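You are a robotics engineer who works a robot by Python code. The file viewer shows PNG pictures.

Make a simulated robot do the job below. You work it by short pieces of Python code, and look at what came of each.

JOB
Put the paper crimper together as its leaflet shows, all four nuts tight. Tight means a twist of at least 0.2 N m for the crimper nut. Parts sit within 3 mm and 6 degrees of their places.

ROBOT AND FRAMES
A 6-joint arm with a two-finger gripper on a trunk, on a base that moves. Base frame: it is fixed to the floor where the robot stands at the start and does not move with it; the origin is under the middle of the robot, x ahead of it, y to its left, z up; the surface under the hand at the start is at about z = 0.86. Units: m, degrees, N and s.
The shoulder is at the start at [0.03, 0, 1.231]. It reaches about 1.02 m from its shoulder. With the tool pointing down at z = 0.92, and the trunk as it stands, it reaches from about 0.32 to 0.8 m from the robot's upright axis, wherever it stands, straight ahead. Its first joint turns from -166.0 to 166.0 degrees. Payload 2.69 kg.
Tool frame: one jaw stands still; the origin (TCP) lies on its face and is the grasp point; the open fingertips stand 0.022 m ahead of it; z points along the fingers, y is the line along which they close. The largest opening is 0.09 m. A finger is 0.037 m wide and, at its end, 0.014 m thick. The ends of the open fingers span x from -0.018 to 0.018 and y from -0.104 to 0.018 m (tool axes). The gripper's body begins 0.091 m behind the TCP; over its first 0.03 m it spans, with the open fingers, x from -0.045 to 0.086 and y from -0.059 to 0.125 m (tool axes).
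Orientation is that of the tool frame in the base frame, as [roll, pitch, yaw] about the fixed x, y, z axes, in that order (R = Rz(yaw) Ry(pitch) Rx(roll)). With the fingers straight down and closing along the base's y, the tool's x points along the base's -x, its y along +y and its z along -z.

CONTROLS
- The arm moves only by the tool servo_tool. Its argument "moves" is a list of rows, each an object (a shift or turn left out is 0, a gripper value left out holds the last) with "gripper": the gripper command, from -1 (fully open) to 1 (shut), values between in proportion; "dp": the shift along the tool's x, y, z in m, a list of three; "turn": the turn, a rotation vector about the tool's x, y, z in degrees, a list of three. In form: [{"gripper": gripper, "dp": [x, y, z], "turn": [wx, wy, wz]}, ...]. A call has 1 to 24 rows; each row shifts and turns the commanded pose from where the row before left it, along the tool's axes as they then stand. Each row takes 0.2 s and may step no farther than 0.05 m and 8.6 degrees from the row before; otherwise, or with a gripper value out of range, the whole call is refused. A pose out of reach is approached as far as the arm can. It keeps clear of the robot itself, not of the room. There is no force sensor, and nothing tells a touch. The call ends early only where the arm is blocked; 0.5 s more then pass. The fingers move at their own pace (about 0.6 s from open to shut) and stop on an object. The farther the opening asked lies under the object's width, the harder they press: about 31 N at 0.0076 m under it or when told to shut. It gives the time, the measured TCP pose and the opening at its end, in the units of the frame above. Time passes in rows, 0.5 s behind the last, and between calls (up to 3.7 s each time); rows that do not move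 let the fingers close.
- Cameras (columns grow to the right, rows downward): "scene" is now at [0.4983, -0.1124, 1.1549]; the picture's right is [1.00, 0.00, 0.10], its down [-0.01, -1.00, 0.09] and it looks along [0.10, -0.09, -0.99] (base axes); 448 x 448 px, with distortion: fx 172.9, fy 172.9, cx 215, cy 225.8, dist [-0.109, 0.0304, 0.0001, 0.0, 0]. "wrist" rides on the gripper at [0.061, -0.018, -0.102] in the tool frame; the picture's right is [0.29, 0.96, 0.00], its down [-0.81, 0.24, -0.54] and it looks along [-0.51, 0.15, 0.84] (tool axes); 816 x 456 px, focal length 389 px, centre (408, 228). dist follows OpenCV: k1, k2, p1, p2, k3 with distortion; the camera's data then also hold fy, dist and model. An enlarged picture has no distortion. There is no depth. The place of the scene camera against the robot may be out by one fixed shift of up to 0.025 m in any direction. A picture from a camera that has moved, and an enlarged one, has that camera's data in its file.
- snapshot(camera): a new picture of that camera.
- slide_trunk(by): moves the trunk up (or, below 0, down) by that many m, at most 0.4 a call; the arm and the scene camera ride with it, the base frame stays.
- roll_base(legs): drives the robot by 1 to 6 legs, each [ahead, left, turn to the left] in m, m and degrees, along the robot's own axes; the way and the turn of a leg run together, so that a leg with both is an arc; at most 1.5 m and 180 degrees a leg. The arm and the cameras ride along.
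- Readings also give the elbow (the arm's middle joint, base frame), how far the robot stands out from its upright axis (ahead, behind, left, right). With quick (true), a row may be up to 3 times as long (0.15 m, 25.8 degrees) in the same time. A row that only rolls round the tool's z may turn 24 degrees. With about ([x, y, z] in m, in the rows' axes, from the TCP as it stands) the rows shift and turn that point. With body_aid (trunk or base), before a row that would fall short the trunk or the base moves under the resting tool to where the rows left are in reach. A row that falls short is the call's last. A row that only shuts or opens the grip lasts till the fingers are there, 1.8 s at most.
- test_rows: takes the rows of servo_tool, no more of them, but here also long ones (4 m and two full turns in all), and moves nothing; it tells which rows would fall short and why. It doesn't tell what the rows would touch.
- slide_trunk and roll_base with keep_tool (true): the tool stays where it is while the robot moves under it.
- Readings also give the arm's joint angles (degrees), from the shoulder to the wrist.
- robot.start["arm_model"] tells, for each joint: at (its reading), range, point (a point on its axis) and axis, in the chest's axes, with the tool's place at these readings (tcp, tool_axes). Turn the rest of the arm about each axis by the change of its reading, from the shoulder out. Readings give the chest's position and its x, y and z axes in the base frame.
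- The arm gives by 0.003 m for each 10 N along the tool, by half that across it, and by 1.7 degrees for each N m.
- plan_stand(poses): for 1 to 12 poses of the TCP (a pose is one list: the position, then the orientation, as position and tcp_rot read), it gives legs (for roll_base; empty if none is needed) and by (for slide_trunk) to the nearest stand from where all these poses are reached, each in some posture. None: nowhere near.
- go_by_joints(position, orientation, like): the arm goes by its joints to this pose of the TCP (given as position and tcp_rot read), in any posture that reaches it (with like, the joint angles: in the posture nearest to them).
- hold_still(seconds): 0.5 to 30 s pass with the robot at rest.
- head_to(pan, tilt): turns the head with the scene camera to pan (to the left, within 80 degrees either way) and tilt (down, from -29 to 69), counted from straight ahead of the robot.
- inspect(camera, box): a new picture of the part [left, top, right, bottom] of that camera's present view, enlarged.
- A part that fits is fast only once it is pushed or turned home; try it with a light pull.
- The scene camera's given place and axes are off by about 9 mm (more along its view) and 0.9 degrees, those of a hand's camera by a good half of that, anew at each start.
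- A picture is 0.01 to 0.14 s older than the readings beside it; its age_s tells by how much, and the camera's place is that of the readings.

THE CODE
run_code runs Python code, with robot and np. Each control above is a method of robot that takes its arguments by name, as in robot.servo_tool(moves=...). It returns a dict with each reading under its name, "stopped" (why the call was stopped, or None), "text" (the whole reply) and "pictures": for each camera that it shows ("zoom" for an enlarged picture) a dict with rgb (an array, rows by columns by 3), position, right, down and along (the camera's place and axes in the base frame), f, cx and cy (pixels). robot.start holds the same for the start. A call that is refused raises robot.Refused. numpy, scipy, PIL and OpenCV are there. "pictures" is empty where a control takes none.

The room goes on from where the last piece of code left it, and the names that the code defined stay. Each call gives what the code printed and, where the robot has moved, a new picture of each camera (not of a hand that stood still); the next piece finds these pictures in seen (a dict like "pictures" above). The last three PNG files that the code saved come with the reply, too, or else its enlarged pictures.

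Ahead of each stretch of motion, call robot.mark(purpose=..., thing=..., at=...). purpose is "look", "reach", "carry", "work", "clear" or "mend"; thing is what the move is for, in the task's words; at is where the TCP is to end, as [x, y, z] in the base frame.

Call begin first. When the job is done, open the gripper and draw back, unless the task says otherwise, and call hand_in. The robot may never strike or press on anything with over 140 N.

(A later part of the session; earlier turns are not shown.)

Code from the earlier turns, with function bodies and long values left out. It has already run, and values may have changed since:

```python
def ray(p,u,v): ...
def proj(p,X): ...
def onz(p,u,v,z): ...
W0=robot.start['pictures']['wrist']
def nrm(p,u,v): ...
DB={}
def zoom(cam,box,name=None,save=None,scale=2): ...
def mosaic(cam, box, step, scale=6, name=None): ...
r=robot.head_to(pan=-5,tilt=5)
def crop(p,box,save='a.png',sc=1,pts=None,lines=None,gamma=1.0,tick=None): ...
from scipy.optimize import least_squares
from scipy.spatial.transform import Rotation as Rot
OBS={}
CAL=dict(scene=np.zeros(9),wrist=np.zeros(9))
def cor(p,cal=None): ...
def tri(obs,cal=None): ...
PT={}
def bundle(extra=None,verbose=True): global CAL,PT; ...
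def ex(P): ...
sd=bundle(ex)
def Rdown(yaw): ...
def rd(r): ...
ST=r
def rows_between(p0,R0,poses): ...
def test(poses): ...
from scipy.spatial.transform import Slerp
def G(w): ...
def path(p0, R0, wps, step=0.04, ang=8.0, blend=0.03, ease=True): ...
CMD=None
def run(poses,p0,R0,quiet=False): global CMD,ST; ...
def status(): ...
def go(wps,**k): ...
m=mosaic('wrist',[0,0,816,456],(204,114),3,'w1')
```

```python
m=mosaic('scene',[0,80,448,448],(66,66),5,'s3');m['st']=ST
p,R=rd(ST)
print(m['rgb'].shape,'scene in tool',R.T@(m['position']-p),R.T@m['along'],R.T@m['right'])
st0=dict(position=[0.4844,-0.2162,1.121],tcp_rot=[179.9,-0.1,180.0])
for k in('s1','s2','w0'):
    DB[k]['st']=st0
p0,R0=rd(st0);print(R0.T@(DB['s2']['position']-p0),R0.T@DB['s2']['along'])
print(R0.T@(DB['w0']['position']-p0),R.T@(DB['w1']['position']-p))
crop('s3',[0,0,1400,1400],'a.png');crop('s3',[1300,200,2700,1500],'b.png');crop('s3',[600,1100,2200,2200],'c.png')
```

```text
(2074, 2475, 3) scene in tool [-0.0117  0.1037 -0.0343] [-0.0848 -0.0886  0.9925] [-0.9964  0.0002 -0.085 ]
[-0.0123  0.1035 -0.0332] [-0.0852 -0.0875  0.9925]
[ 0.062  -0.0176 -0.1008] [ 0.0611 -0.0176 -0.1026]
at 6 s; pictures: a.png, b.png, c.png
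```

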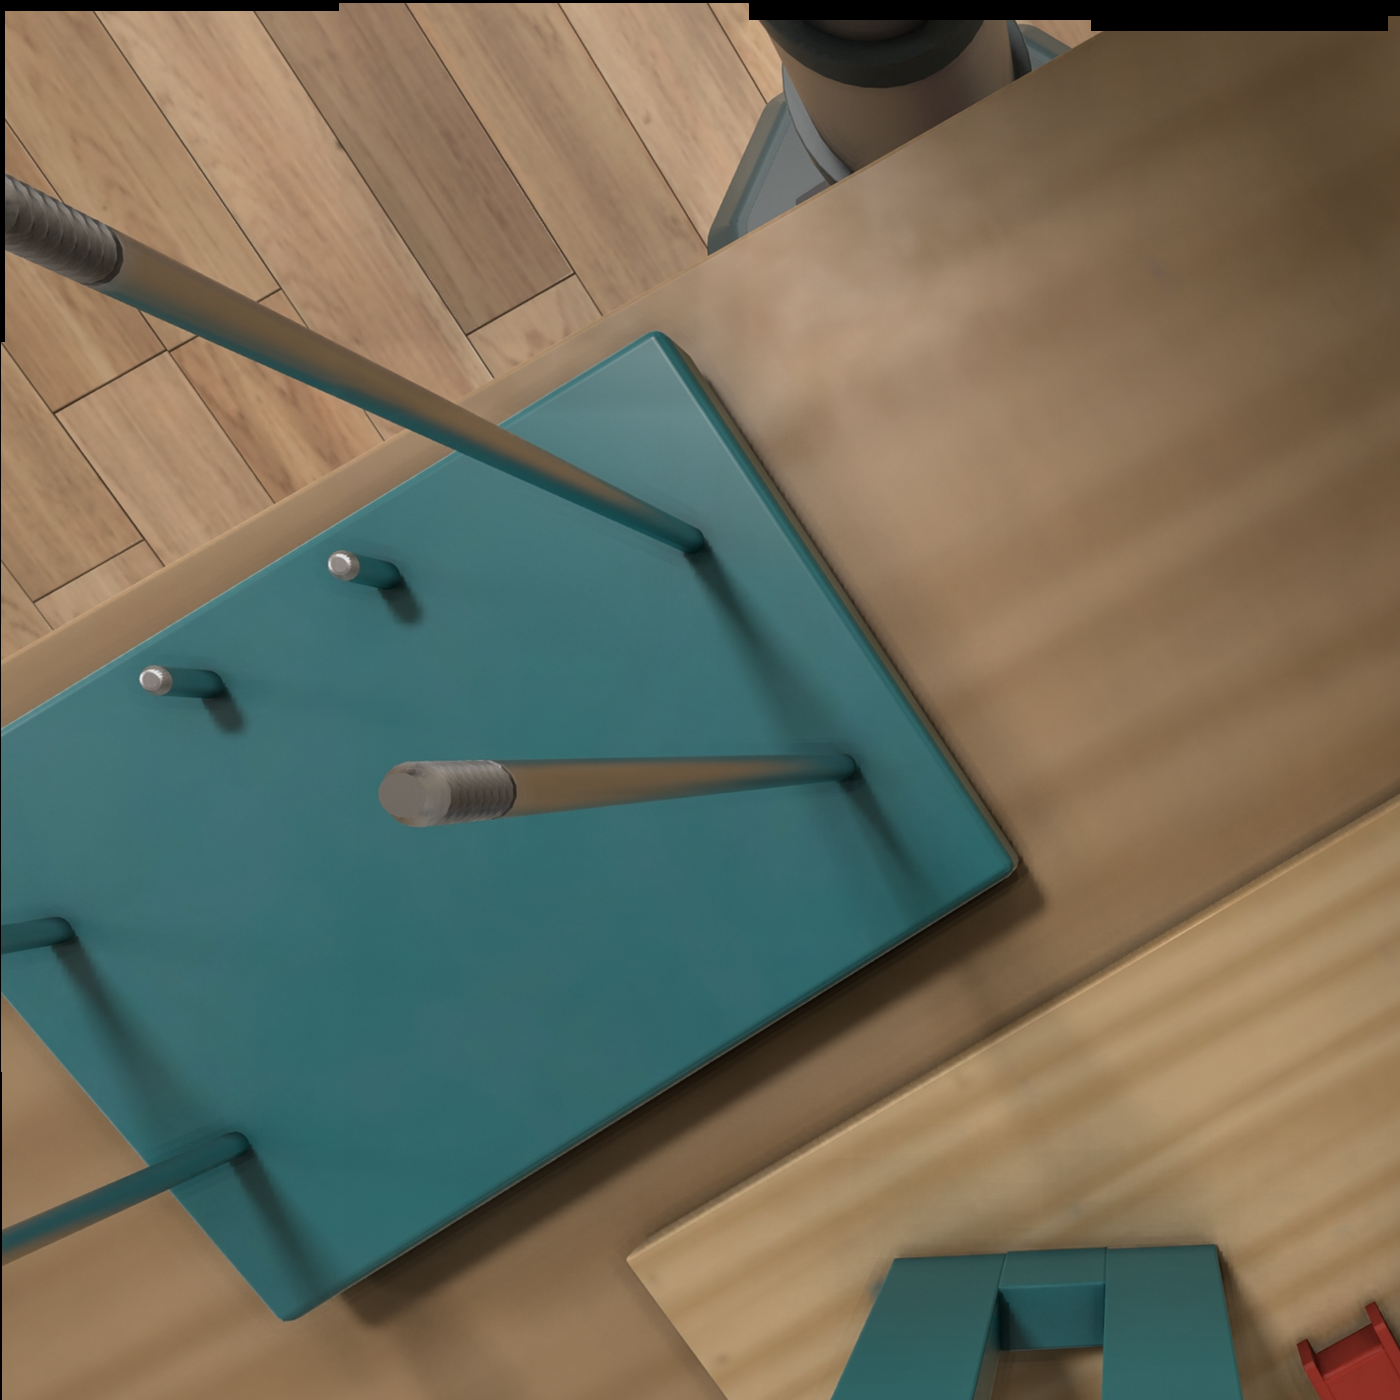

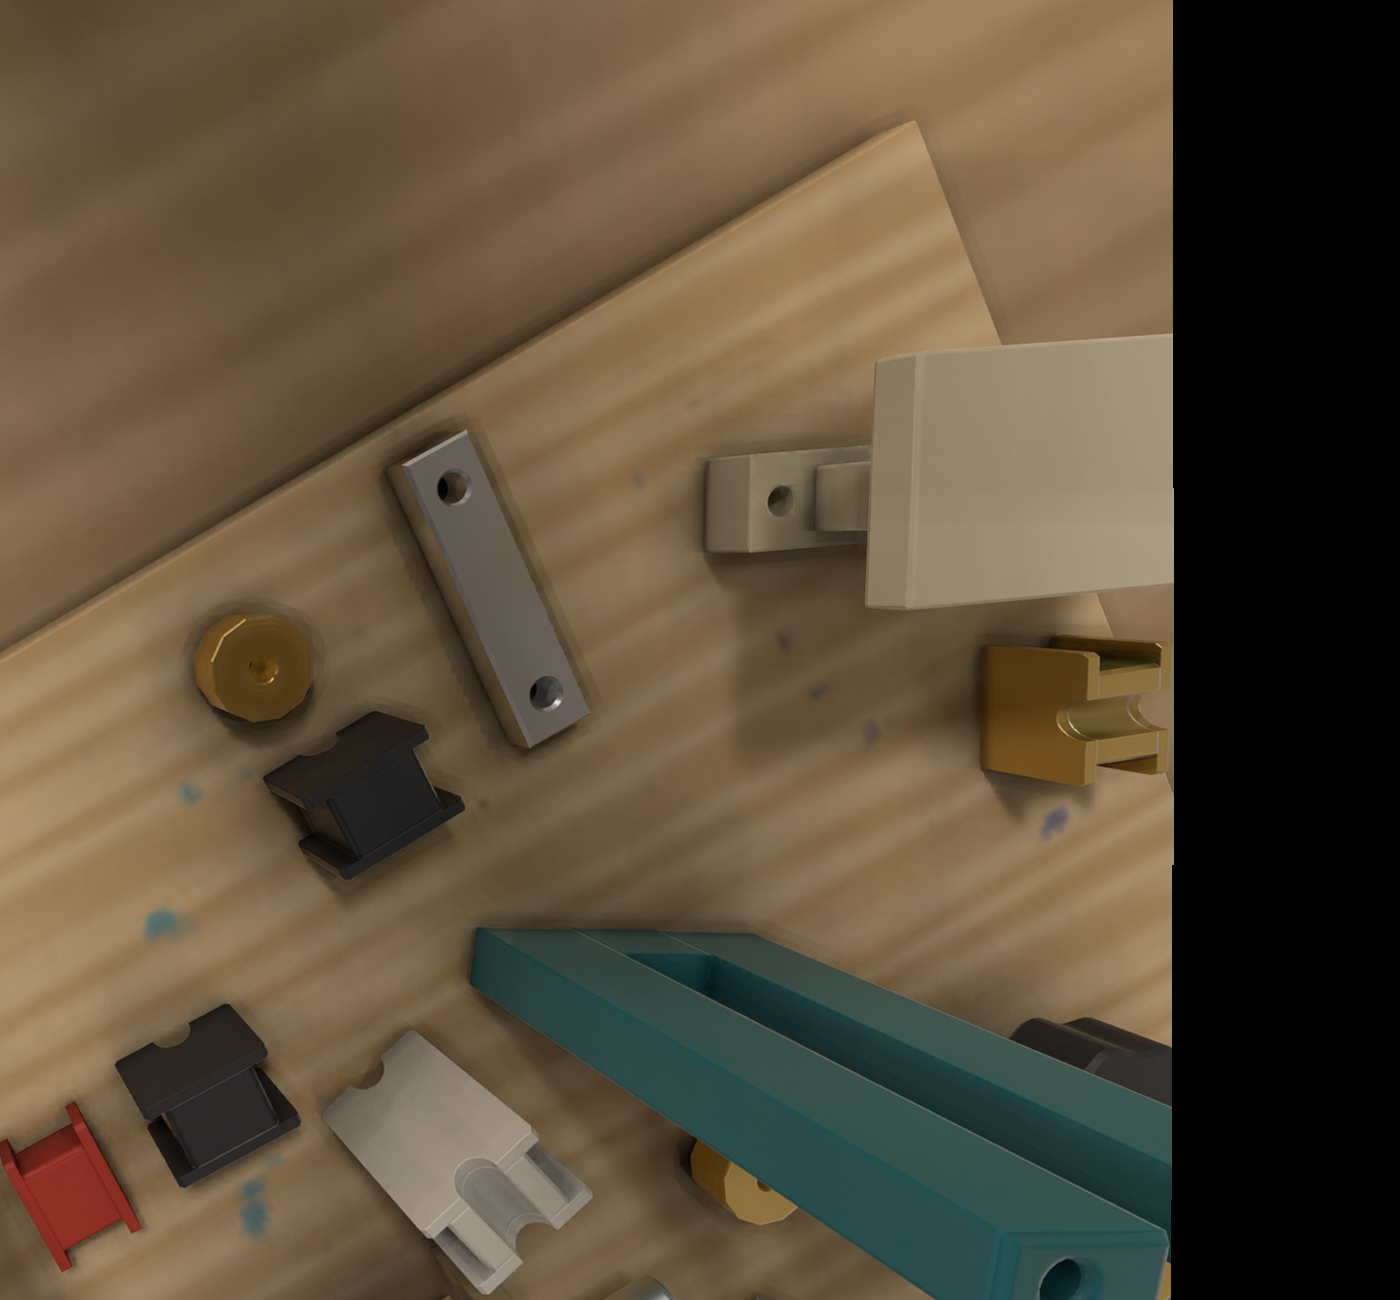

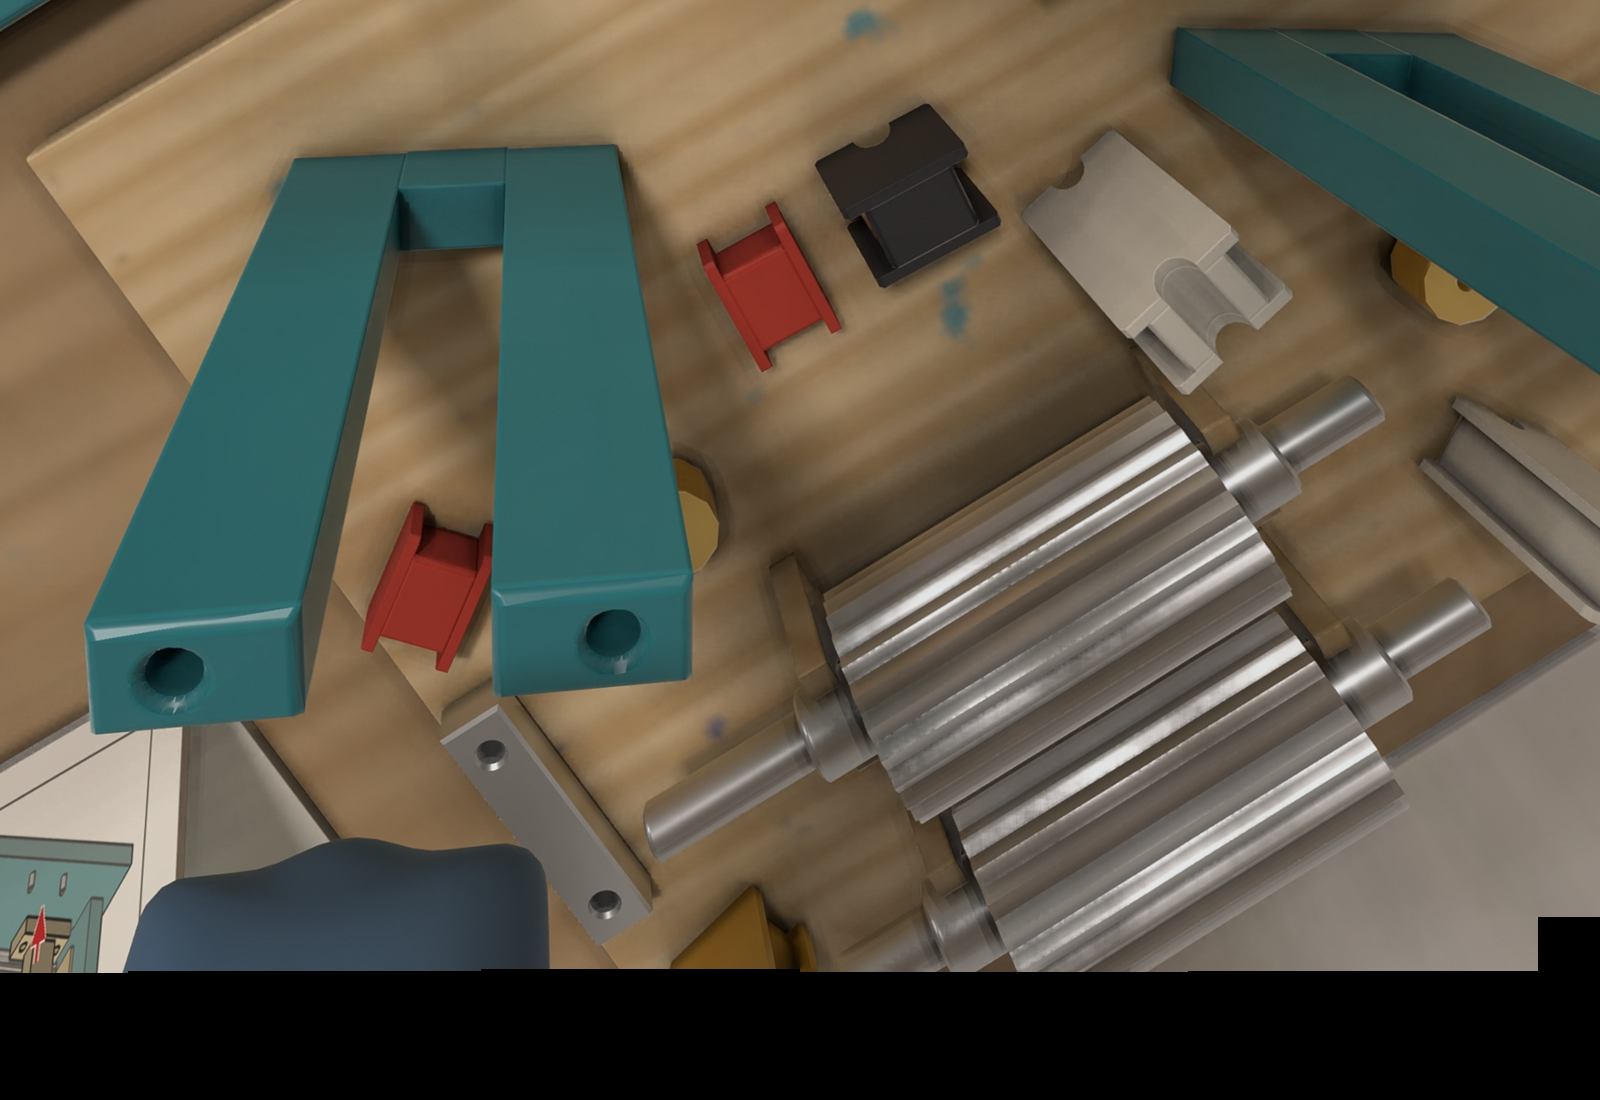

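```python
OBS['w1']=dict(sBf=(108,124),sBn=(361,45),fAn=(1169,201),fAf=(1067,590),n3=(827,1059),n4=(691,1248),fBn=(1005,1246),p3=(1053,1237),LF=(2232,438),p5=(551,204),p6=(923,389),LFb=(1815,235),LNb=(2116,158))
OBS['s3']=dict(LF=(402,795),pL=(340,564),pR=(152,680),LNb=(691,540),LFb=(843,768),RNb=(61,931),RFb=(234,1146),bNR=(627,1258),bNL=(2215,321),sAn=(1754,687),sAf=(1847,893),n1=(1563,869),p1=(1490,993),p2=(1461,1123),p3=(2355,1022),th=(2081,701),fAn=(774,1778),fAf=(1213,1738),sBn=(1090,1855),sBf=(1205,2004),fAb=(894,1258),p5=(1316,1828))
OBS['s2'].update(LN=(220,1743),LF=(591,1737),RN=(272,2611),RF=(612,2586),pL=(448,1747),pR=(454,1900),LNb=(562,1527),LFb=(775,1528),RNb=(576,2064),RFb=(780,2057),n3=(1868,911),n4=(2205,624),p5=(1616,1742),p6=(1436,1566))
OBS['w0'].update(p5=(252,684),th=(1253,700));OBS['s1'].update(p5=(1121,662),p6=(907,432))
for v in('w0','s2'):
    for k in('t1','t2','t3','t4'): OBS[v].pop(k,None)
CAL=dict(scene=np.zeros(12),wrist=np.zeros(12))
def cor(p,cal=None):
    if isinstance(p,str): p=DB[p]
    cam=p.get('cam') or ('scene' if p['rgb'].shape[1]==448 else 'wrist')
    c=(cal or CAL)[cam]
    R=np.array([p['right'],p['down'],p['along']]).T
    u,_,vt=np.linalg.svd(R);R=u@vt
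    Rt=rd(p['st'])[1]
    pos=np.array(p['position'])+R@c[:3]+Rt@c[6:9]+c[9:12]
    R2=R@Rot.from_rotvec(c[3:6]).as_matrix()
    d=p.get('dpose')
    if d is not None:
        pos=pos+d[:3];R2=Rot.from_rotvec(d[3:]).as_matrix()@R2
    q=dict(p);q.update(position=pos,right=R2[:,0],down=R2[:,1],along=R2[:,2]);q.pop('dpose',None);return q
def bundle(extra=None,verbose=True,sb=.01):
    global CAL,PT
    views=list(OBS)
    names=sorted({k for v in views for k in OBS[v] if sum(k in OBS[w] for w in views)>1})
    X0=np.array([tri([(v,OBS[v][k]) for v in views if k in OBS[v]]) for k in names])
    nv=len(views)
    def unpack(x):
        return dict(scene=x[:12],wrist=np.r_[x[12:18],np.zeros(6)]),x[18:18+6*nv].reshape(-1,6),x[18+6*nv:].reshape(-1,3)
    idx={v:[i for i,k in enumerate(names) if k in OBS[v]] for v in views}
    uv={v:np.array([OBS[v][names[i]] for i in idx[v]],float) for v in views}
    def res(x):
        cal,dp,X=unpack(x);r=[]
        for j,v in enumerate(views):
            q=dict(DB[v]);q['dpose']=dp[j]
            r.append(((proj(cor(q,cal),X[idx[v]])-uv[v])/1.2).ravel())
        r+= [x[:3]/.006,x[3:6]/np.radians(.6),x[6:9]/.012,x[9:12]/sb,x[12:15]/.0035,x[15:18]/np.radians(.35),(dp[:,:3]/.0005).ravel(),(dp[:,3:]/np.radians(.1)).ravel()]
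        if extra: r.append(np.array(extra(dict(zip(names,X)),cal)))
        return np.concatenate(r)
    s=least_squares(res,np.r_[CAL['scene'],CAL['wrist'][:6],np.zeros(6*nv),X0.ravel()],loss='soft_l1',f_scale=2,x_scale=.001)
    CAL,dp,X=unpack(s.x);PT=dict(zip(names,X))
    sd=np.sqrt(np.diag(np.linalg.inv(s.jac.T@s.jac)))
    for j,v in enumerate(views):
        DB[v]['dpose']=dp[j]
        e=proj(cor(v),X[idx[v]])-uv[v];n=np.linalg.norm(e,axis=1)
        if verbose: print(v,'rms %.2f'%np.sqrt((n**2).mean()),'worst',names[idx[v][n.argmax()]],'%.1f'%n.max(),np.round(dp[j][:3]*1e3,2),np.round(np.degrees(dp[j][3:]),2))
    if verbose:
        print('cost',s.cost)
        print('scene',np.round(CAL['scene'][:3]*1e3,1),np.round(np.degrees(CAL['scene'][3:6]),2),np.round(CAL['scene'][6:]*1e3,1))
        print('wrist',np.round(CAL['wrist'][:3]*1e3,1),np.round(np.degrees(CAL['wrist'][3:6]),2),'sd',np.round(sd[12:15]*1e3,1),np.round(np.degrees(sd[15:18]),2))
    return dict(zip(names,sd[18+6*nv:].reshape(-1,3)))
def ex(P,cal):
    b=['bNL','bNR','bFR','p1','p2','p3','p5','p6']
    zb=np.mean([P[k][2] for k in b])
    r=[(P[k][2]-zb)/.0005 for k in b]
    r+=[(P[k][2]-P['fAn'][2])/.0004 for k in('fAf','fBn','fBf')]
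    r+=[(P[k][2]-P['sAn'][2])/.0004 for k in('sAf','sBn','sBf')]
    return r
sd=bundle(ex)
for k in PT: print(k,PT[k],sd[k])
for a,b in [('sAn','sAf'),('sBn','sBf'),('fAn','fAf'),('fBn','fBf'),('LNb','LFb'),('RNb','RFb'),('LFb','RFb'),('pL','pR')]: print(a,b,np.linalg.norm(PT[a]-PT[b]))
```

```text
s2 rms 0.75 worst fAb 1.6 [-0.06 -0.09  0.04] [ 0.01 -0.01  0.  ]
w0 rms 0.75 worst fAn 1.6 [ 0.12 -0.03  0.16] [0.   0.05 0.07]
s1 rms 0.65 worst bNR 1.0 [ 0.02  0.09 -0.04] [-0.    0.01 -0.02]
w1 rms 1.07 worst p5 1.8 [-0.1   0.   -0.16] [ 0.03 -0.05 -0.04]
s3 rms 38.95 worst p5 182.6 [ 0.02  0.03 -0.  ] [-0.   -0.01 -0.  ]
cost 450.35548204661404
scene [ -2.8  -0.7 -16.4] [-0.61 -0.51  0.12] [-0.6 -0.2  1.  -5.6 15.4 -0.7]
wrist [1.7 3.6 2. ] [ 0.06 -0.06 -0.37] sd [1.  2.2 3.2] [0.1  0.15 0.14]
LF [ 0.4131 -0.1801  0.9983] [0.001  0.0009 0.0039]
LFb [ 0.4135 -0.1799  0.8801] [0.0011 0.001  0.0042]
LNb [ 0.3558 -0.1783  0.8795] [0.0013 0.001  0.0042]
RFb [ 0.4085 -0.3418  0.8764] [0.0013 0.0026 0.0047]
RNb [ 0.3489 -0.3428  0.8729] [0.0019 0.003  0.0049]
bFR [ 0.8184 -0.3133  0.8707] [0.0024 0.0018 0.0042]
bNL [0.5057 0.1622 0.8707] [0.0013 0.0024 0.0042]
bNR [ 0.4806 -0.2944  0.8705] [0.001  0.0013 0.0042]
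fAb [ 0.5178 -0.2422  0.872 ] [0.001  0.0011 0.0043]
fAf [ 0.5618 -0.1892  0.9754] [0.001 0.001 0.004]
fAn [ 0.5301 -0.2375  0.9753] [0.001 0.001 0.004]
fBf [0.669  0.0137 0.9753] [0.0016 0.0015 0.004 ]
fBn [ 0.6348 -0.0327  0.9753] [0.0014 0.0013 0.004 ]
lf [ 0.6203 -0.3498  0.8646] [0.0016 0.0022 0.0047]
n1 [ 0.5254 -0.0541  0.8826] [0.0011 0.0012 0.0043]
n2 [ 0.6515 -0.2193  0.8833] [0.0015 0.0012 0.0043]
n3 [ 0.7225 -0.0084  0.8823] [0.002  0.0016 0.0043]
n4 [0.8174 0.0716 0.8825] [0.0028 0.0021 0.0043]
p1 [ 0.5468 -0.0821  0.8707] [0.0011 0.0011 0.0042]
p2 [ 0.572  -0.1064  0.8707] [0.0012 0.0011 0.0042]
p3 [0.6946 0.1177 0.8707] [0.0019 0.0022 0.0042]
p5 [ 0.666  -0.2575  0.8716] [0.0015 0.0013 0.0042]
p6 [ 0.6066 -0.199   0.871 ] [0.0012 0.0011 0.0042]
pL [ 0.3284 -0.2349  0.89  ] [0.0034 0.003  0.0065]
pR [ 0.3272 -0.2784  0.89  ] [0.0024 0.0027 0.0051]
sAf [0.5737 0.0053 0.8782] [0.0013 0.0015 0.0042]
sAn [0.5158 0.0101 0.8782] [0.0011 0.0015 0.0042]
sBf [ 0.7384 -0.2955  0.878 ] [0.0019 0.0015 0.0042]
sBn [ 0.6802 -0.2933  0.8782] [0.0016 0.0014 0.0042]
th [0.563  0.0761 0.8828] [0.002  0.0034 0.0051]
sAn sAf 0.05805684146988403
sBn sBf 0.05819922725450898
fAn fAf 0.05780512241331072
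fBn fBf 0.057623651282764074
LNb LFb 0.05773940223753992
RNb RFb 0.05971371335569162
LFb RFb 0.16193967765405104
pL pR 0.043528025047019
at 6 s; pictures: none, as the robot has not moved
```

```python
OBS['s3'].pop('p5')
for v in OBS:
    for k in('LNb','LFb','RNb','RFb'): 
        if k in OBS[v]: DB[v].setdefault('rodb',{})[k]=OBS[v].pop(k)
sd=bundle(ex)
for k in PT: print(k,PT[k],sd[k])
def camtool(p):
    # corrected camera in the tool frame (nominal mount plus fitted error)
    Rn=np.array([[0.2867,0.958,0.0],[-0.8083,0.2419,-0.5367],[-0.5142,0.1539,0.8437]]).T
    u,_,vt=np.linalg.svd(Rn);Rn=u@vt
    c=CAL['wrist'];pos=np.array([.0613,-.0177,-.102])+Rn@c[:3];R2=Rn@Rot.from_rotvec(c[3:6]).as_matrix()
    return dict(position=pos,right=R2[:,0],down=R2[:,1],along=R2[:,2],f=p['f'],cx=p['cx'],cy=p['cy'],rgb=p['rgb'])
for k in('w0','w1'):
    p,R=rd(DB[k]['st']);print(R.T@DB[k]['right'],R.T@DB[k]['down'],R.T@DB[k]['along'])
ct=camtool(DB['w1']);print(ct['position'])
ln=[proj(ct,[[x,0,.022],[x,0,-.04]]) for x in(-.0185,.0185)]+[proj(ct,[[-.0185,0,z],[.0185,0,z]]) for z in(.022,0,-.022)]
ln+=[proj(ct,[[x,-.045,.022],[x,-.045,-.04]]) for x in(-.0185,.0185)]+[proj(ct,[[-.0185,-.045,z],[.0185,-.045,z]]) for z in(.022,0,-.022)]
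crop('w1',[450,200,1550,1250],'a.png',1.3,lines=ln,gamma=.6)
crop(W0,[0,20,140,300],'b.png',5,gamma=.6)
```

```text
s2 rms 0.61 worst fAb 1.5 [-0.08 -0.1   0.08] [ 0.02 -0.01 -0.01]
w0 rms 0.79 worst fAn 1.5 [ 0.11 -0.03  0.12] [-0.03  0.03  0.06]
s1 rms 0.60 worst bNR 0.9 [ 0.05  0.1  -0.04] [ 0.    0.02 -0.01]
w1 rms 0.75 worst fAf 1.2 [-0.1   0.   -0.12] [ 0.03 -0.   -0.04]
s3 rms 0.85 worst fAb 1.8 [ 0.02  0.03 -0.05] [-0.02 -0.03 -0.  ]
cost 21.752385506634063
scene [ -2.8  -0.7 -16.2] [-0.67 -0.52  0.12] [-0.7  0.   1.2 -6.  15.2 -0.8]
wrist [1.6 3.4 1.9] [ 0.1  -0.04 -0.35] sd [1.  2.2 3.2] [0.1  0.15 0.14]
LF [ 0.4126 -0.1801  0.9979] [0.0011 0.0009 0.0039]
bFR [ 0.8186 -0.3138  0.87  ] [0.0024 0.0018 0.0042]
bNL [0.5055 0.1622 0.8701] [0.0013 0.0024 0.0042]
bNR [ 0.4804 -0.2948  0.8699] [0.001  0.0013 0.0042]
fAb [ 0.5176 -0.2424  0.8715] [0.001  0.0011 0.0042]
fAf [ 0.5616 -0.1893  0.975 ] [0.001  0.001  0.0039]
fAn [ 0.5299 -0.2378  0.9749] [0.001  0.001  0.0039]
fBf [0.6688 0.0136 0.9749] [0.0017 0.0016 0.0039]
fBn [ 0.6346 -0.0328  0.9749] [0.0014 0.0013 0.0039]
lf [ 0.6201 -0.3502  0.8642] [0.0016 0.0022 0.0047]
n1 [ 0.5252 -0.0542  0.8822] [0.0011 0.0012 0.0043]
n2 [ 0.6513 -0.2196  0.8828] [0.0015 0.0012 0.0043]
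n3 [ 0.7223 -0.0085  0.8817] [0.002  0.0016 0.0043]
n4 [0.8175 0.0716 0.8818] [0.0028 0.0021 0.0043]
p1 [ 0.5467 -0.0822  0.8701] [0.0011 0.0011 0.0042]
p2 [ 0.5719 -0.1066  0.8701] [0.0012 0.0011 0.0042]
p3 [0.6945 0.1177 0.8702] [0.0019 0.0022 0.0042]
p5 [ 0.666  -0.258   0.8703] [0.0015 0.0013 0.0042]
p6 [ 0.6065 -0.1993  0.8704] [0.0012 0.0011 0.0042]
pL [ 0.327  -0.236   0.8878] [0.0036 0.0033 0.0069]
pR [ 0.3263 -0.2794  0.8885] [0.0025 0.0029 0.0053]
sAf [0.5734 0.0051 0.8781] [0.0013 0.0015 0.0042]
sAn [0.5155 0.0098 0.8781] [0.0011 0.0015 0.0042]
sBf [ 0.738  -0.2958  0.878 ] [0.0019 0.0015 0.0042]
sBn [ 0.6799 -0.2936  0.8782] [0.0016 0.0014 0.0042]
th [0.5629 0.0762 0.8822] [0.002  0.0034 0.005 ]
[ 0.2869  0.958  -0.    ] [-0.8082  0.242  -0.5369] [-0.5143  0.154   0.8437]
[0.2882 0.9576 0.0012] [-0.8092  0.2443 -0.5344] [-0.5118  0.1531  0.8453]
[ 0.058  -0.015  -0.1022]
at 6 s; pictures: a.png, b.png
```

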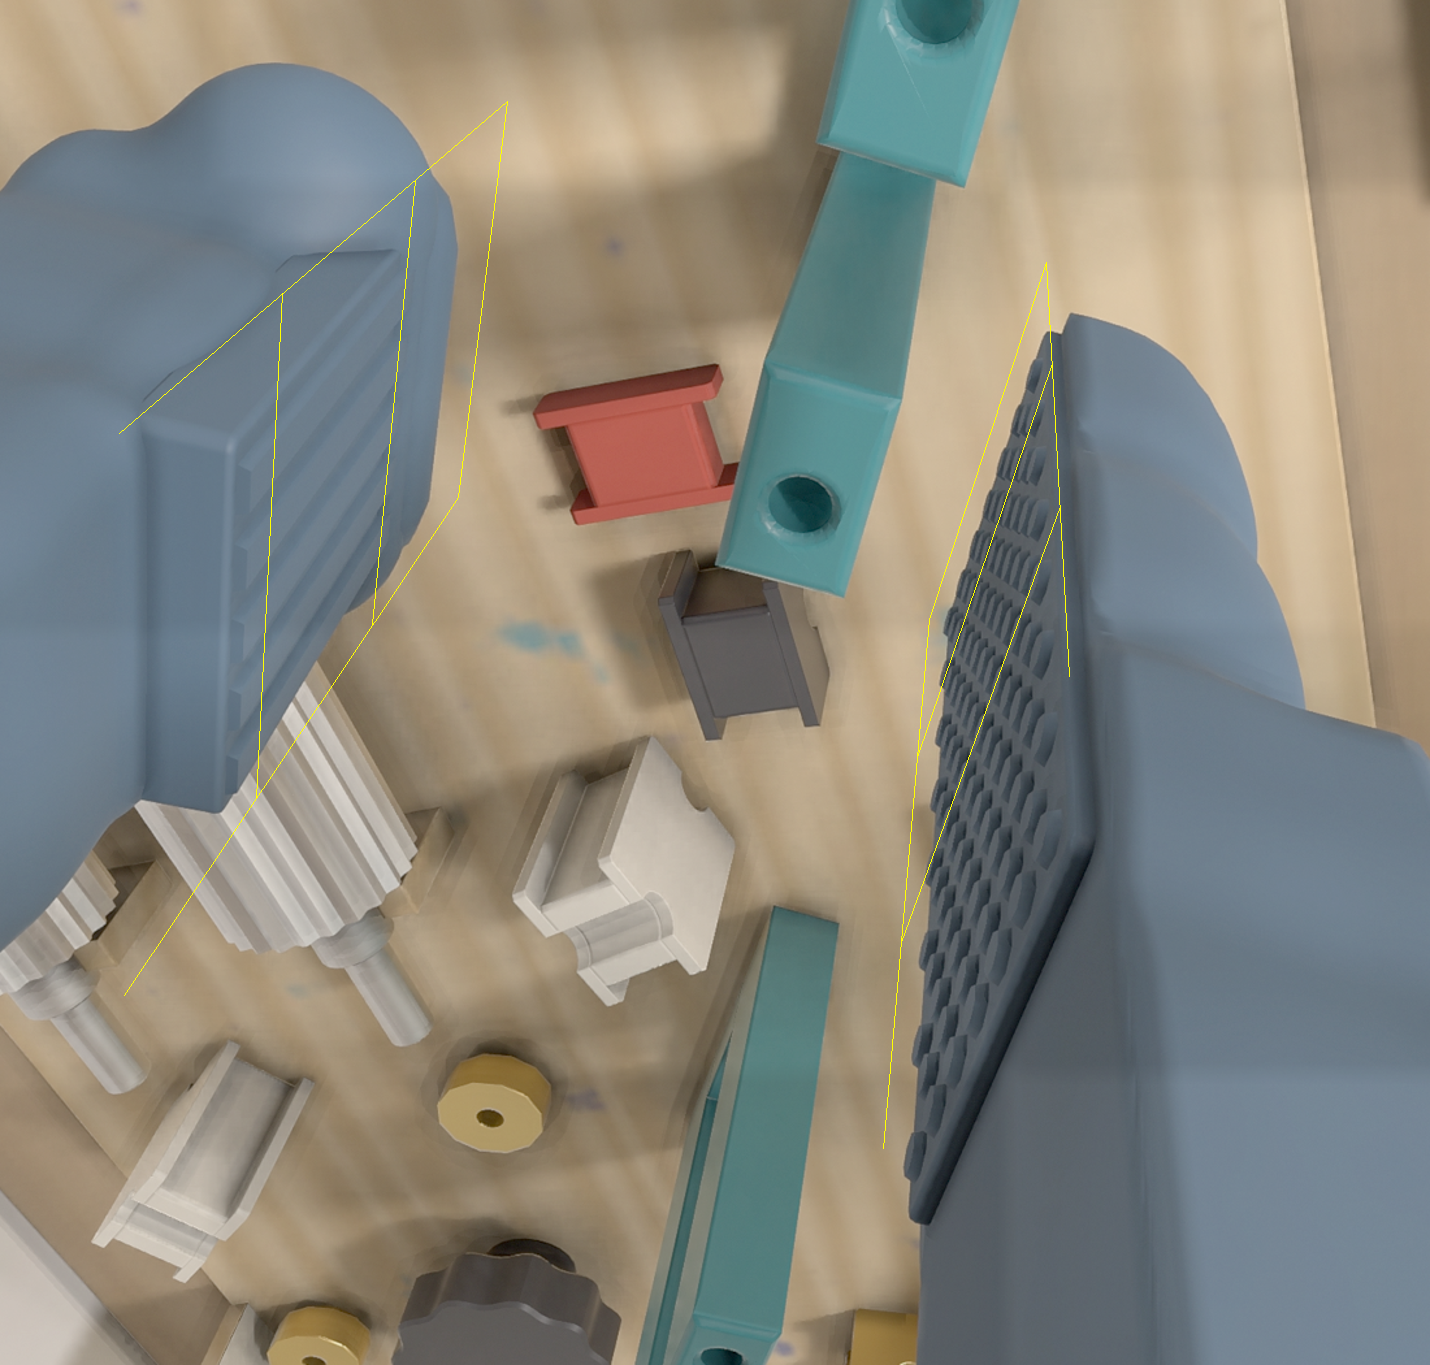

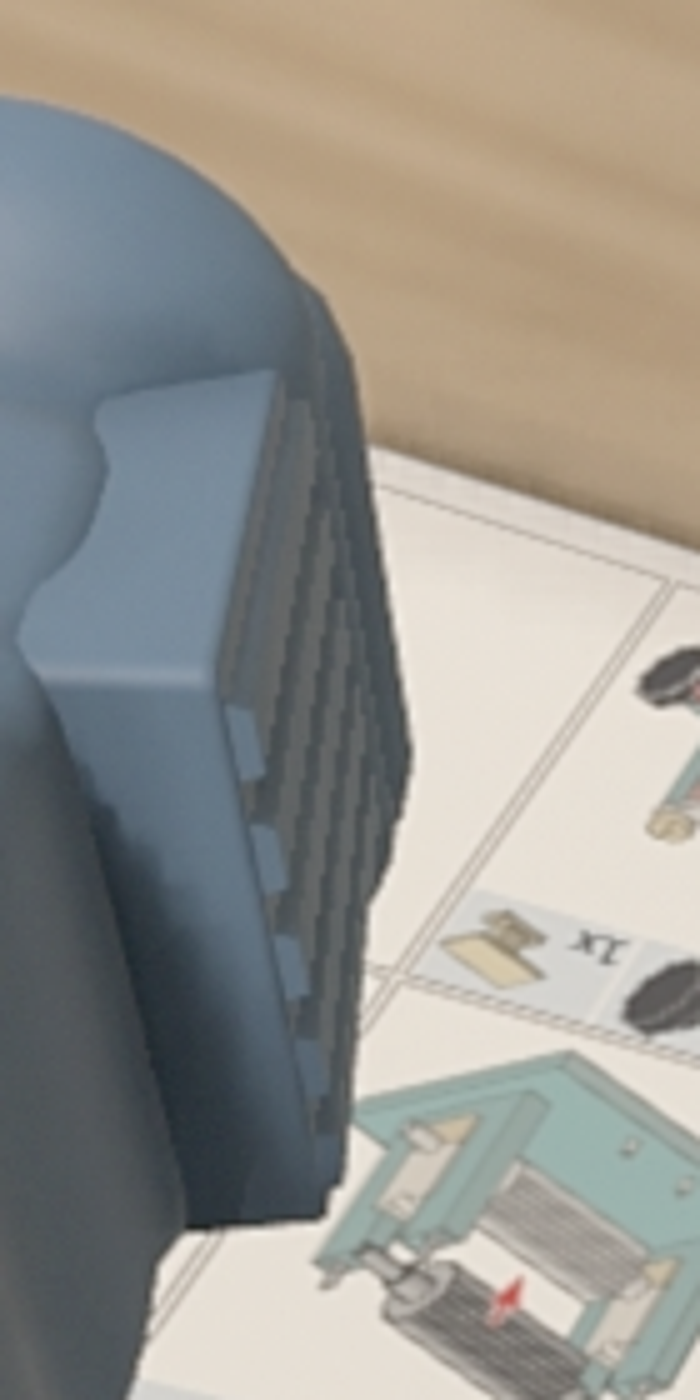

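```python
def sym(ct,a,b):
    def res(x):
        return np.r_[proj(ct,[x[0],x[1],x[2]])[0]-a,proj(ct,[-x[0],x[1],x[2]])[0]-b]
    s=least_squares(res,[.015,-.01,0],x_scale=.001);return s.x*1e3,s.fun
def onplane(p,uv,n,d):
    o,v=ray(p,*uv);n=np.array(n,float);return o+v*(d-o@n)/(v@n)
ct=camtool(DB['w1']);c0=camtool(W0)
print('fixed rear',sym(ct,(1284,854),(1152,1138)))
print('mov rear 45',sym(ct,(630,535),(622,823)))
print('mov rear 90',sym(c0,(43,156),(65,264)))
w=sym(ct,(630,535),(622,823))[0][0]/1e3
print('mov front 45',onplane(ct,(755,393),[1,0,0],w),'90',onplane(c0,(55,94),[1,0,0],w))
z=zoom('wrist',[360,130,500,270],save='a.png',scale=2)
print(z['rgb'].shape);DB['fz']=z
z=zoom('scene',[110,400,230,448],save='b.png',scale=2);DB['fs']=z;z['st']=ST
```

```text
fixed rear (array([ 14.3885,   1.5941, -47.8043]), array([-3.6804, -1.5857,  4.4465,  1.9158]))
mov rear 45 (array([ 13.2618, -44.3411, -29.1361]), array([ 0.9607,  0.0336, -1.1237, -0.0394]))
mov rear 90 (array([ 12.9111, -71.0869, -35.6841]), array([-0.3498,  0.0739,  0.4153, -0.0877]))
mov front 45 [ 0.0133 -0.0457 -0.0003] 90 [ 0.0133 -0.0869 -0.0103]
(456, 816, 3)
at 6 s; pictures: a.png, b.png
```

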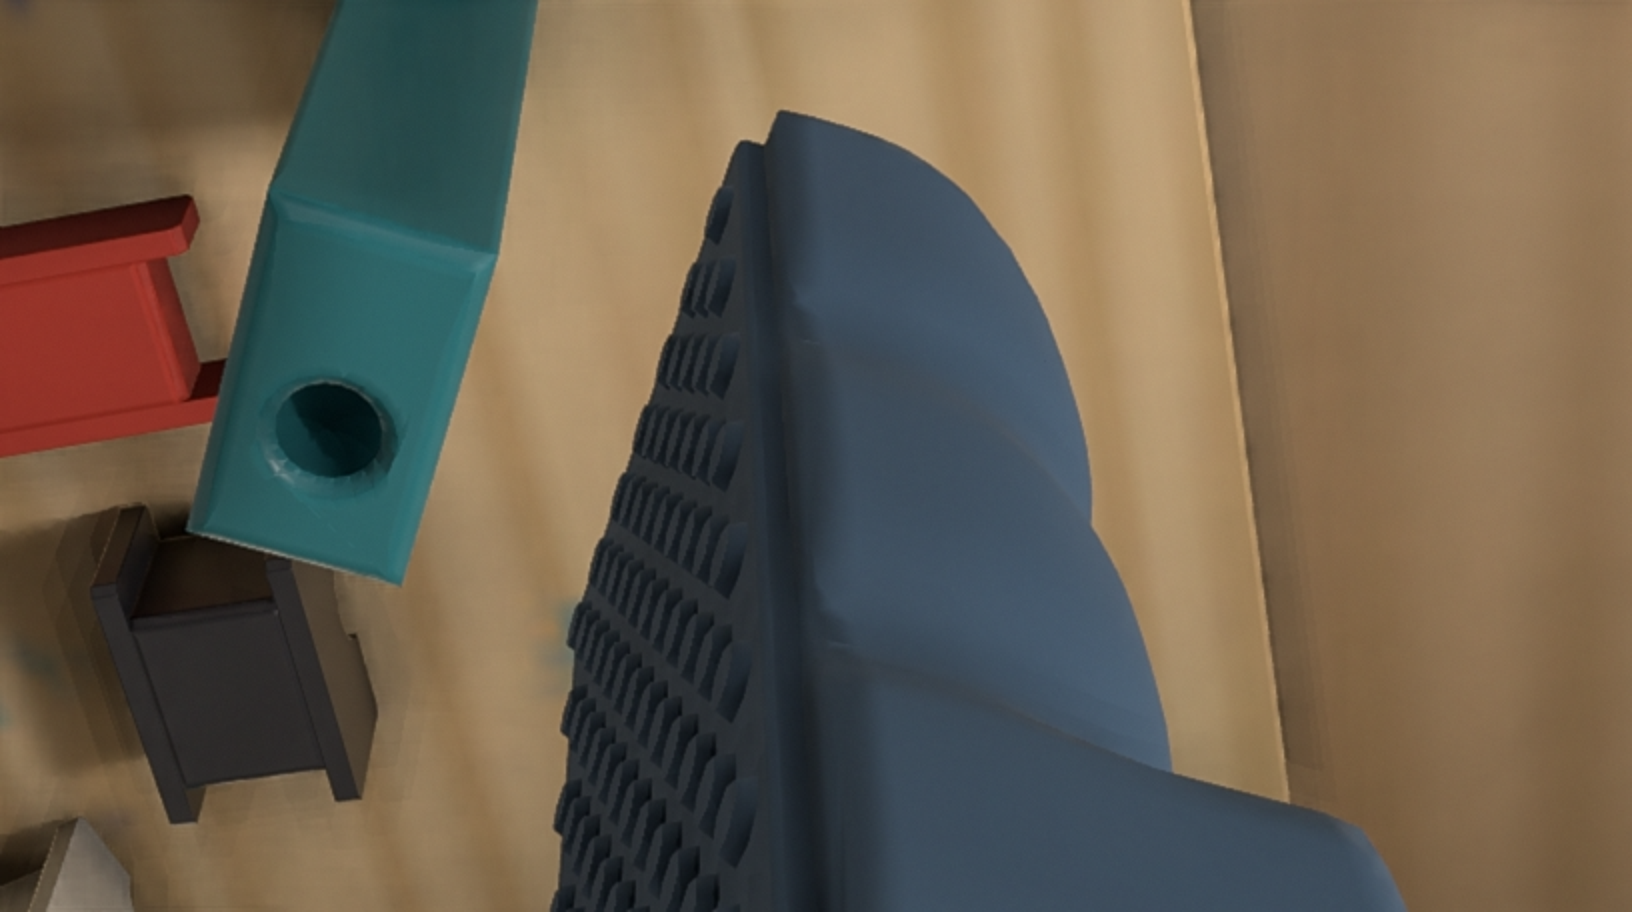

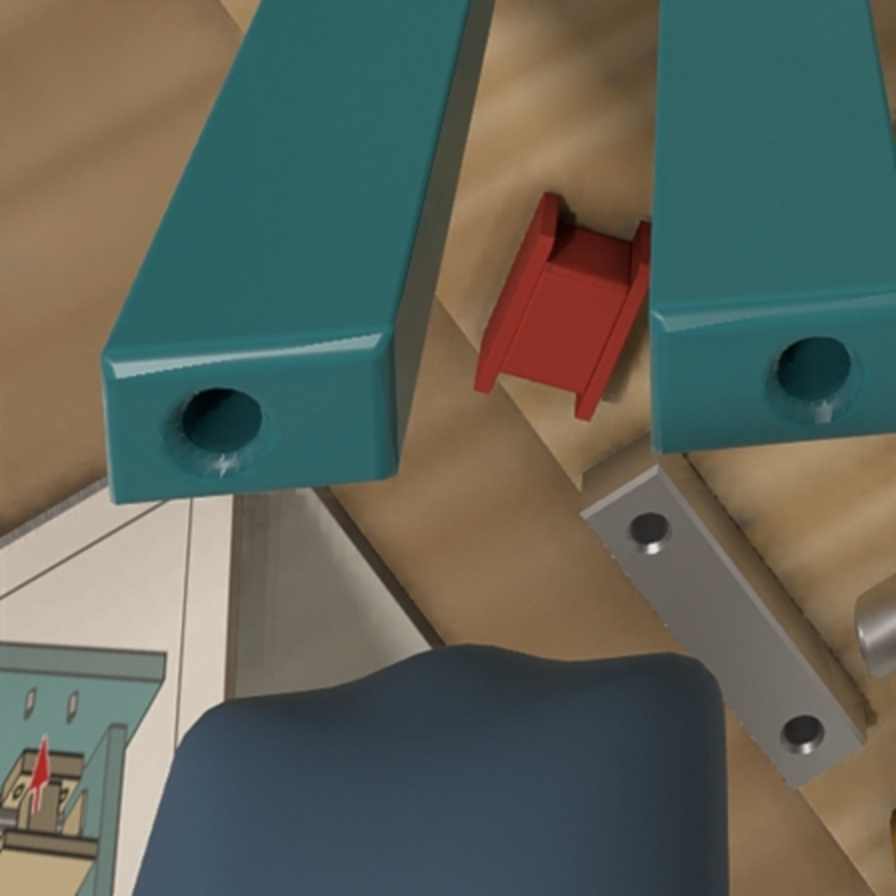

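```python
print('fixed tip',onplane(ct,(1258,455),[1,0,0],.0144),onplane(ct,(1274,442),[1,0,0],.0144))
print('mov tip',sym(ct,(793,352),(779,588)), sym(ct,(800,390),(768,612)))
def Z_(v,uv,z): return onz(cor(v),uv[0],uv[1],z)
zt=PT['fAn'][2]
c=(PT['fAn']+PT['fAf'])/2;u=PT['fAf']-PT['fAn'];a=np.degrees(np.arctan2(u[1],u[0]));print('frame A',c,a)
Rz=lambda a:Rot.from_euler('z',a,degrees=True).as_matrix()
for uv in [(1131,92),(1250,130),(1191,343),(1081,311),(1040,478),(1143,507),(1100,658),(1003,634)]:
    print(np.round(Rz(a).T@(Z_('w1',uv,zt-.0005)-c)*1e3,1))
for k in('LN','LF','RN','RF'):
    print(k,Z_('s2',OBS['s2'][k],PT['LF'][2]),[ (v,Z_(v,DB[v]['rodb'][k+'b'],.8775)[:2]) for v in('s2','s3','w1') if k+'b' in DB[v]['rodb']])
print('plate corners',tri([('s2',(922,1458)),('s3',(1017,866)),('w1',(1627,364)),('w0',(735,145))]),tri([('s2',(918,2103)),('s3',(286,1320)),('s1',(583,1095))]),tri([('s2',(410,1457)),('s3',(656,331))]))
print('slot floor',tri([('s3',(600+400,1100+189)),('s2',(1203,1658)),('w0',(454,376)),('s1',(657,567))]))
print('thread start',[ (lambda o,d:o+d*((PT['LF'][:2]-o[:2])@d[:2])/(d[:2]@d[:2]))(*ray(cor(v),*uv)) for v,uv in [('w1',(2175,409)),('s3',(487,791))]])
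print('rod dia',np.linalg.norm(Z_('s3',(420,760),.9965)-Z_('s3',(420,827),.9965)),'hole dia',np.linalg.norm(Z_('w1',(1141,200),zt-.001)-Z_('w1',(1206,202),zt-.001)))
```

```text
fixed tip [0.0144 0.0016 0.0175] [0.0144 0.0036 0.023 ]
mov tip (array([ 13.5103, -45.4806,  11.4085]), array([ 5.4989,  0.6013, -6.1664, -0.6742])) (array([ 12.4643, -43.559 ,   4.9181]), array([-3.5069, -0.3868,  3.9163,  0.432 ]))
frame A [ 0.5458 -0.2135  0.975 ] 56.78911951466477
[-39.6  -7.8  -0.5]
[-39.9   7.4  -0.5]
[-12.4   7.7  -0.5]
[-12.2  -7.6  -0.5]
[12.8 -7.8 -0.5]
[12.8  7.7 -0.5]
[39.8  7.8 -0.5]
[40.  -7.8 -0.5]
LN [ 0.3548 -0.1787  0.9979] [('s2', array([ 0.3551, -0.1789])), ('s3', array([ 0.355 , -0.1786])), ('w1', array([ 0.3537, -0.1779]))]
LF [ 0.4126 -0.1801  0.9979] [('s2', array([ 0.4127, -0.1807])), ('s3', array([ 0.4129, -0.1806])), ('w1', array([ 0.412 , -0.1794]))]
RN [ 0.3503 -0.3382  0.9979] [('s2', array([ 0.3505, -0.339 ])), ('s3', array([ 0.3511, -0.3378]))]
RF [ 0.4081 -0.3399  0.9979] [('s2', array([ 0.4086, -0.3407])), ('s3', array([ 0.4085, -0.3404]))]
plate corners [ 0.4527 -0.162   0.875 ] [ 0.4479 -0.3591  0.8762] [ 0.3114 -0.1603  0.8693]
slot floor [ 0.5328 -0.2193  0.8858]
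thread start [array([ 0.4126, -0.1802,  0.9877]), array([ 0.4128, -0.1802,  0.9877])]
rod dia 0.0060057087577644365 hole dia 0.008324947103936315
at 6 s; pictures: none, as the robot has not moved
```

```python
BC=np.array([.38145,-.25925,.8765]);BY=-1.6
def B(x,y,z): return BC+Rz(BY)@np.array([x,y,z])
a=56.8;g=np.array([.5458,-.2135,0])+Rz(a)@np.array([-.0263,.008,0])+[0,0,.955]
ty=Rz(a)@np.array([0,1.,0])
robot.mark(purpose='reach',thing='side frame',at=g.tolist())
go([(g+ty*.005+[0,0,.045],Rdown(a),.034),(g+ty*.004+[0,0,.004],Rdown(a)),(g+ty*.0008,Rdown(a))],step=.025,blend=.01)
def look(name,box=(200,0,616,300),sc=3,cam='wrist',save='a.png',show=1,**k):
    m=mosaic(cam,list(box),((816/sc-6,456/sc-6) if cam=='wrist' else (448/sc-6,448/sc-6)),sc,name);m['st']=ST
    if save: crop(m,[0,0,m['rgb'].shape[1],m['rgb'].shape[0]],save,show,**k)
    return m
m=look('w2',(150,0,650,400))
```

```text
t 7.4 p [ 0.5237 -0.2292  0.9544] rot [179.9, 0.0, -123.2] open 0.0341 J [24.9, 44.3, 0.0, 104.2, 0.0, 31.4, -81.7]
  err mm [-0.3  1.5 -0.6] deg [0.05 0.08 0.  ]
at 7 s; pictures: scene, wrist, a.png
```

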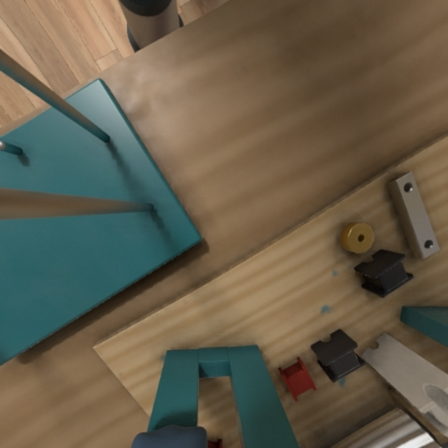

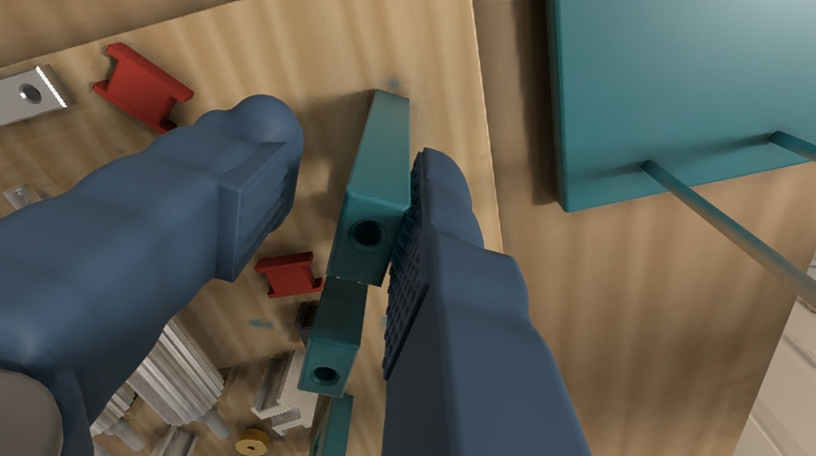

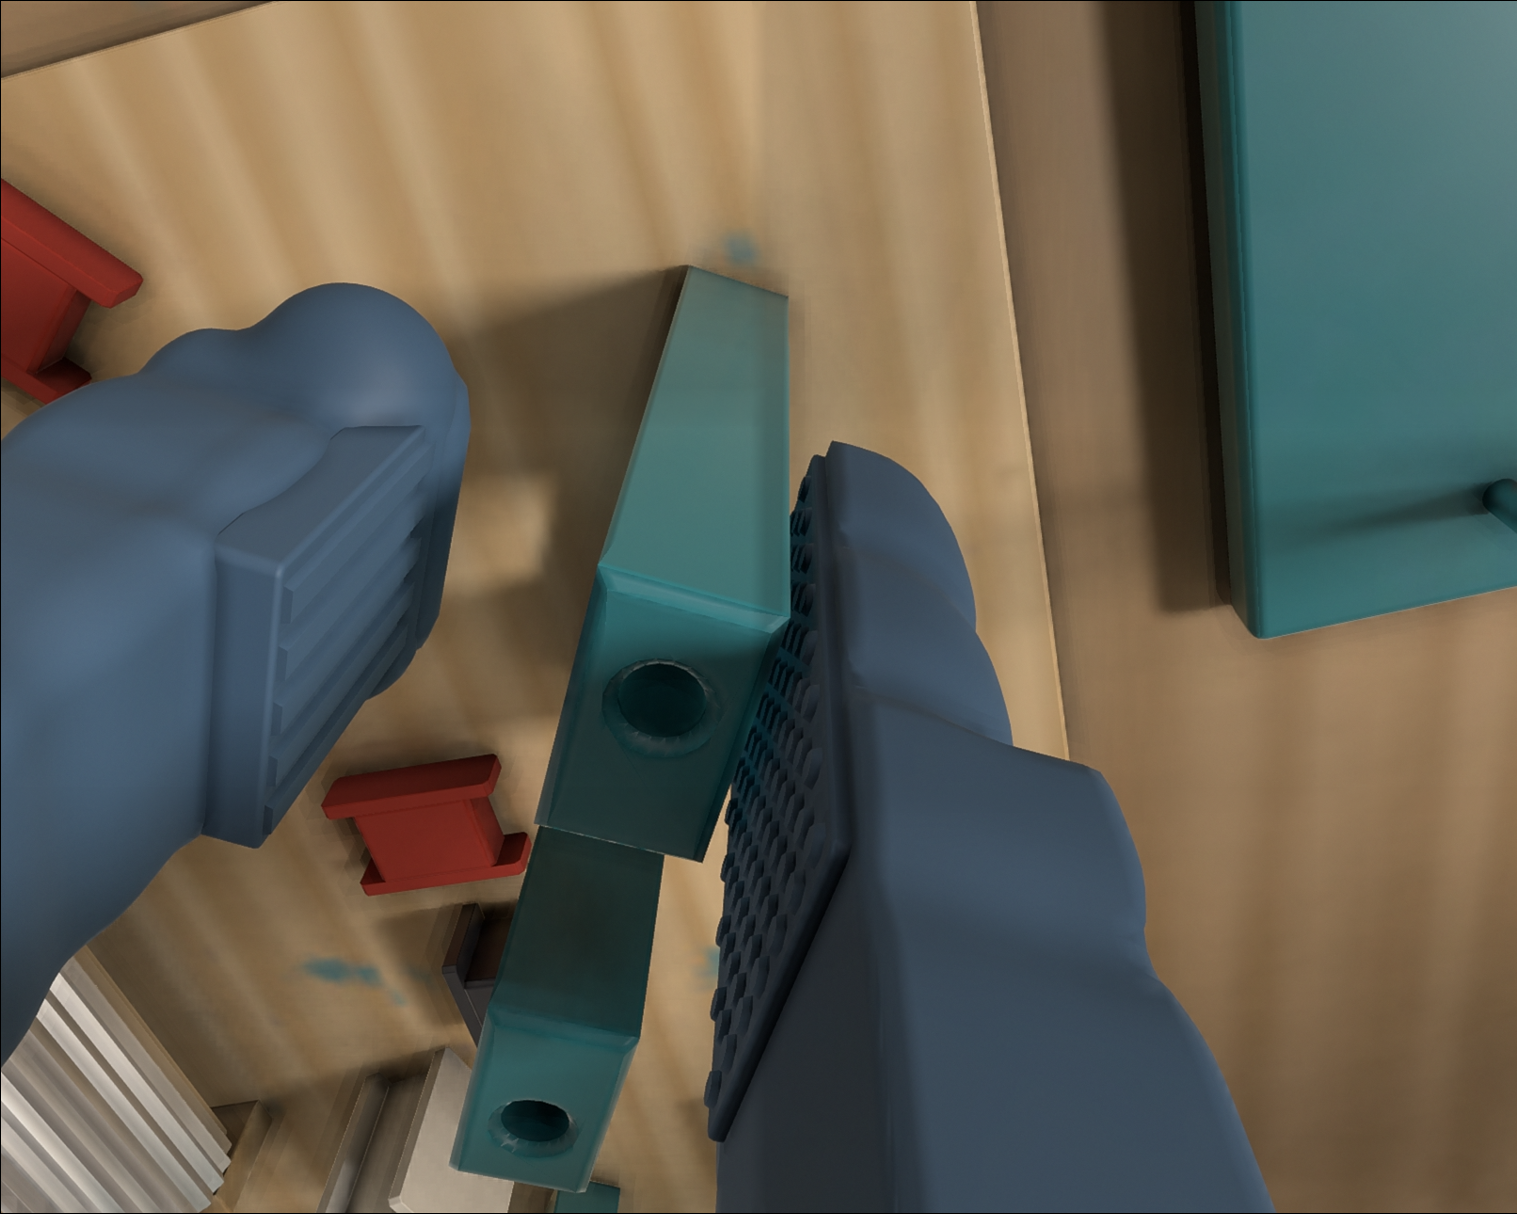

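```python
def fitpose(obs,t0,R0,sig_r=None,sig_t=None,verbose=True):
    # obs: list of (camera, model points, pixels); gives the model's pose in the cameras' frame
    def res(x):
        R=Rot.from_rotvec(x[3:]).as_matrix()@R0
        r=[(proj(c,np.array(M,float)@R.T+x[:3])-np.array(uv,float)).ravel()/1.5 for c,M,uv in obs]
        if sig_r is not None: r.append(x[3:]/np.radians(sig_r))
        if sig_t is not None: r.append((x[:3]-t0)/np.array(sig_t))
        return np.concatenate(r)
    s=least_squares(res,np.r_[t0,0,0,0],x_scale=.001,loss='soft_l1',f_scale=2)
    if verbose: print('fit t',np.round(s.x[:3]*1e3,2),'rot',np.round(np.degrees(s.x[3:]),2),'res',np.round(s.fun*1.5,0))
    return s.x[:3],Rot.from_rotvec(s.x[3:]).as_matrix()@R0
FL=np.diag([-1.,1,-1])
FM=np.array([[-39.7,-7.7,-.3],[-39.7,7.7,-.3],[-12.5,7.7,-.3],[-12.5,-7.7,-.3],[12.5,-7.7,-.3],[12.5,7.7,-.3],[39.7,7.7,-.3],[39.7,-7.7,-.3],[-39.7,-7.7,-104.7],[-39.7,7.7,-104.7],[-29,0,0],[29,0,0]])/1e3
uv=[(598,567),(790,615),(703,861),(536,824),(487,1007),(640,1036),(586,1191),(450,1166),(685,265),(789,297),(661,706),(534,1127)]
t,R=fitpose([(camtool(DB['w2']),FM,uv)],np.array([-.026,-.009,-.02]),FL)
t,R=fitpose([(cor('w2'),FM,uv)],np.array([.5458,-.2135,.975]),Rz(56.8))
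p,R=rd(ST);print(R.T@(DB['w2']['position']-p))
```

```text
fit t [-25.73  -9.46 -19.81] rot [ 0.18 -0.27  0.13] res [ 2. -1. -4.  2. -3.  1.  0. -0.  4.  1. -2.  2. -2.  1.  1.  2.  4.  0. -5. -2.  1. -5.  1. -3.]
fit t [ 545.39 -214.37  974.22] rot [ 0.13 -0.17  0.  ] res [ 2. -1. -4.  2. -3.  1.  0. -0.  4.  1. -2.  2. -2.  1.  1.  2.  4.  0. -5. -2.  1. -5.  1. -3.]
[ 0.0626 -0.0185 -0.1021]
at 7 s; pictures: none, as the robot has not moved
```

```python
def rel(rows,quiet=False):
    global ST,CMD
    ST=robot.servo_tool(moves=rows);CMD=None
    if ST['stopped']: print('STOPPED',ST['stopped'])
    if not quiet: status()
rel([dict(dp=[0,-.0012,0],gripper=G(.024)),dict(gripper=1)])
m=look('w3',(150,0,650,400))
```

```text
t 8.0 p [ 0.5268 -0.23    0.9544] rot [179.9, 0.0, -123.2] open 0.0157 J [24.9, 44.5, 0.0, 103.6, 0.0, 31.7, -81.7]
at 8 s; pictures: scene, wrist, a.png
```

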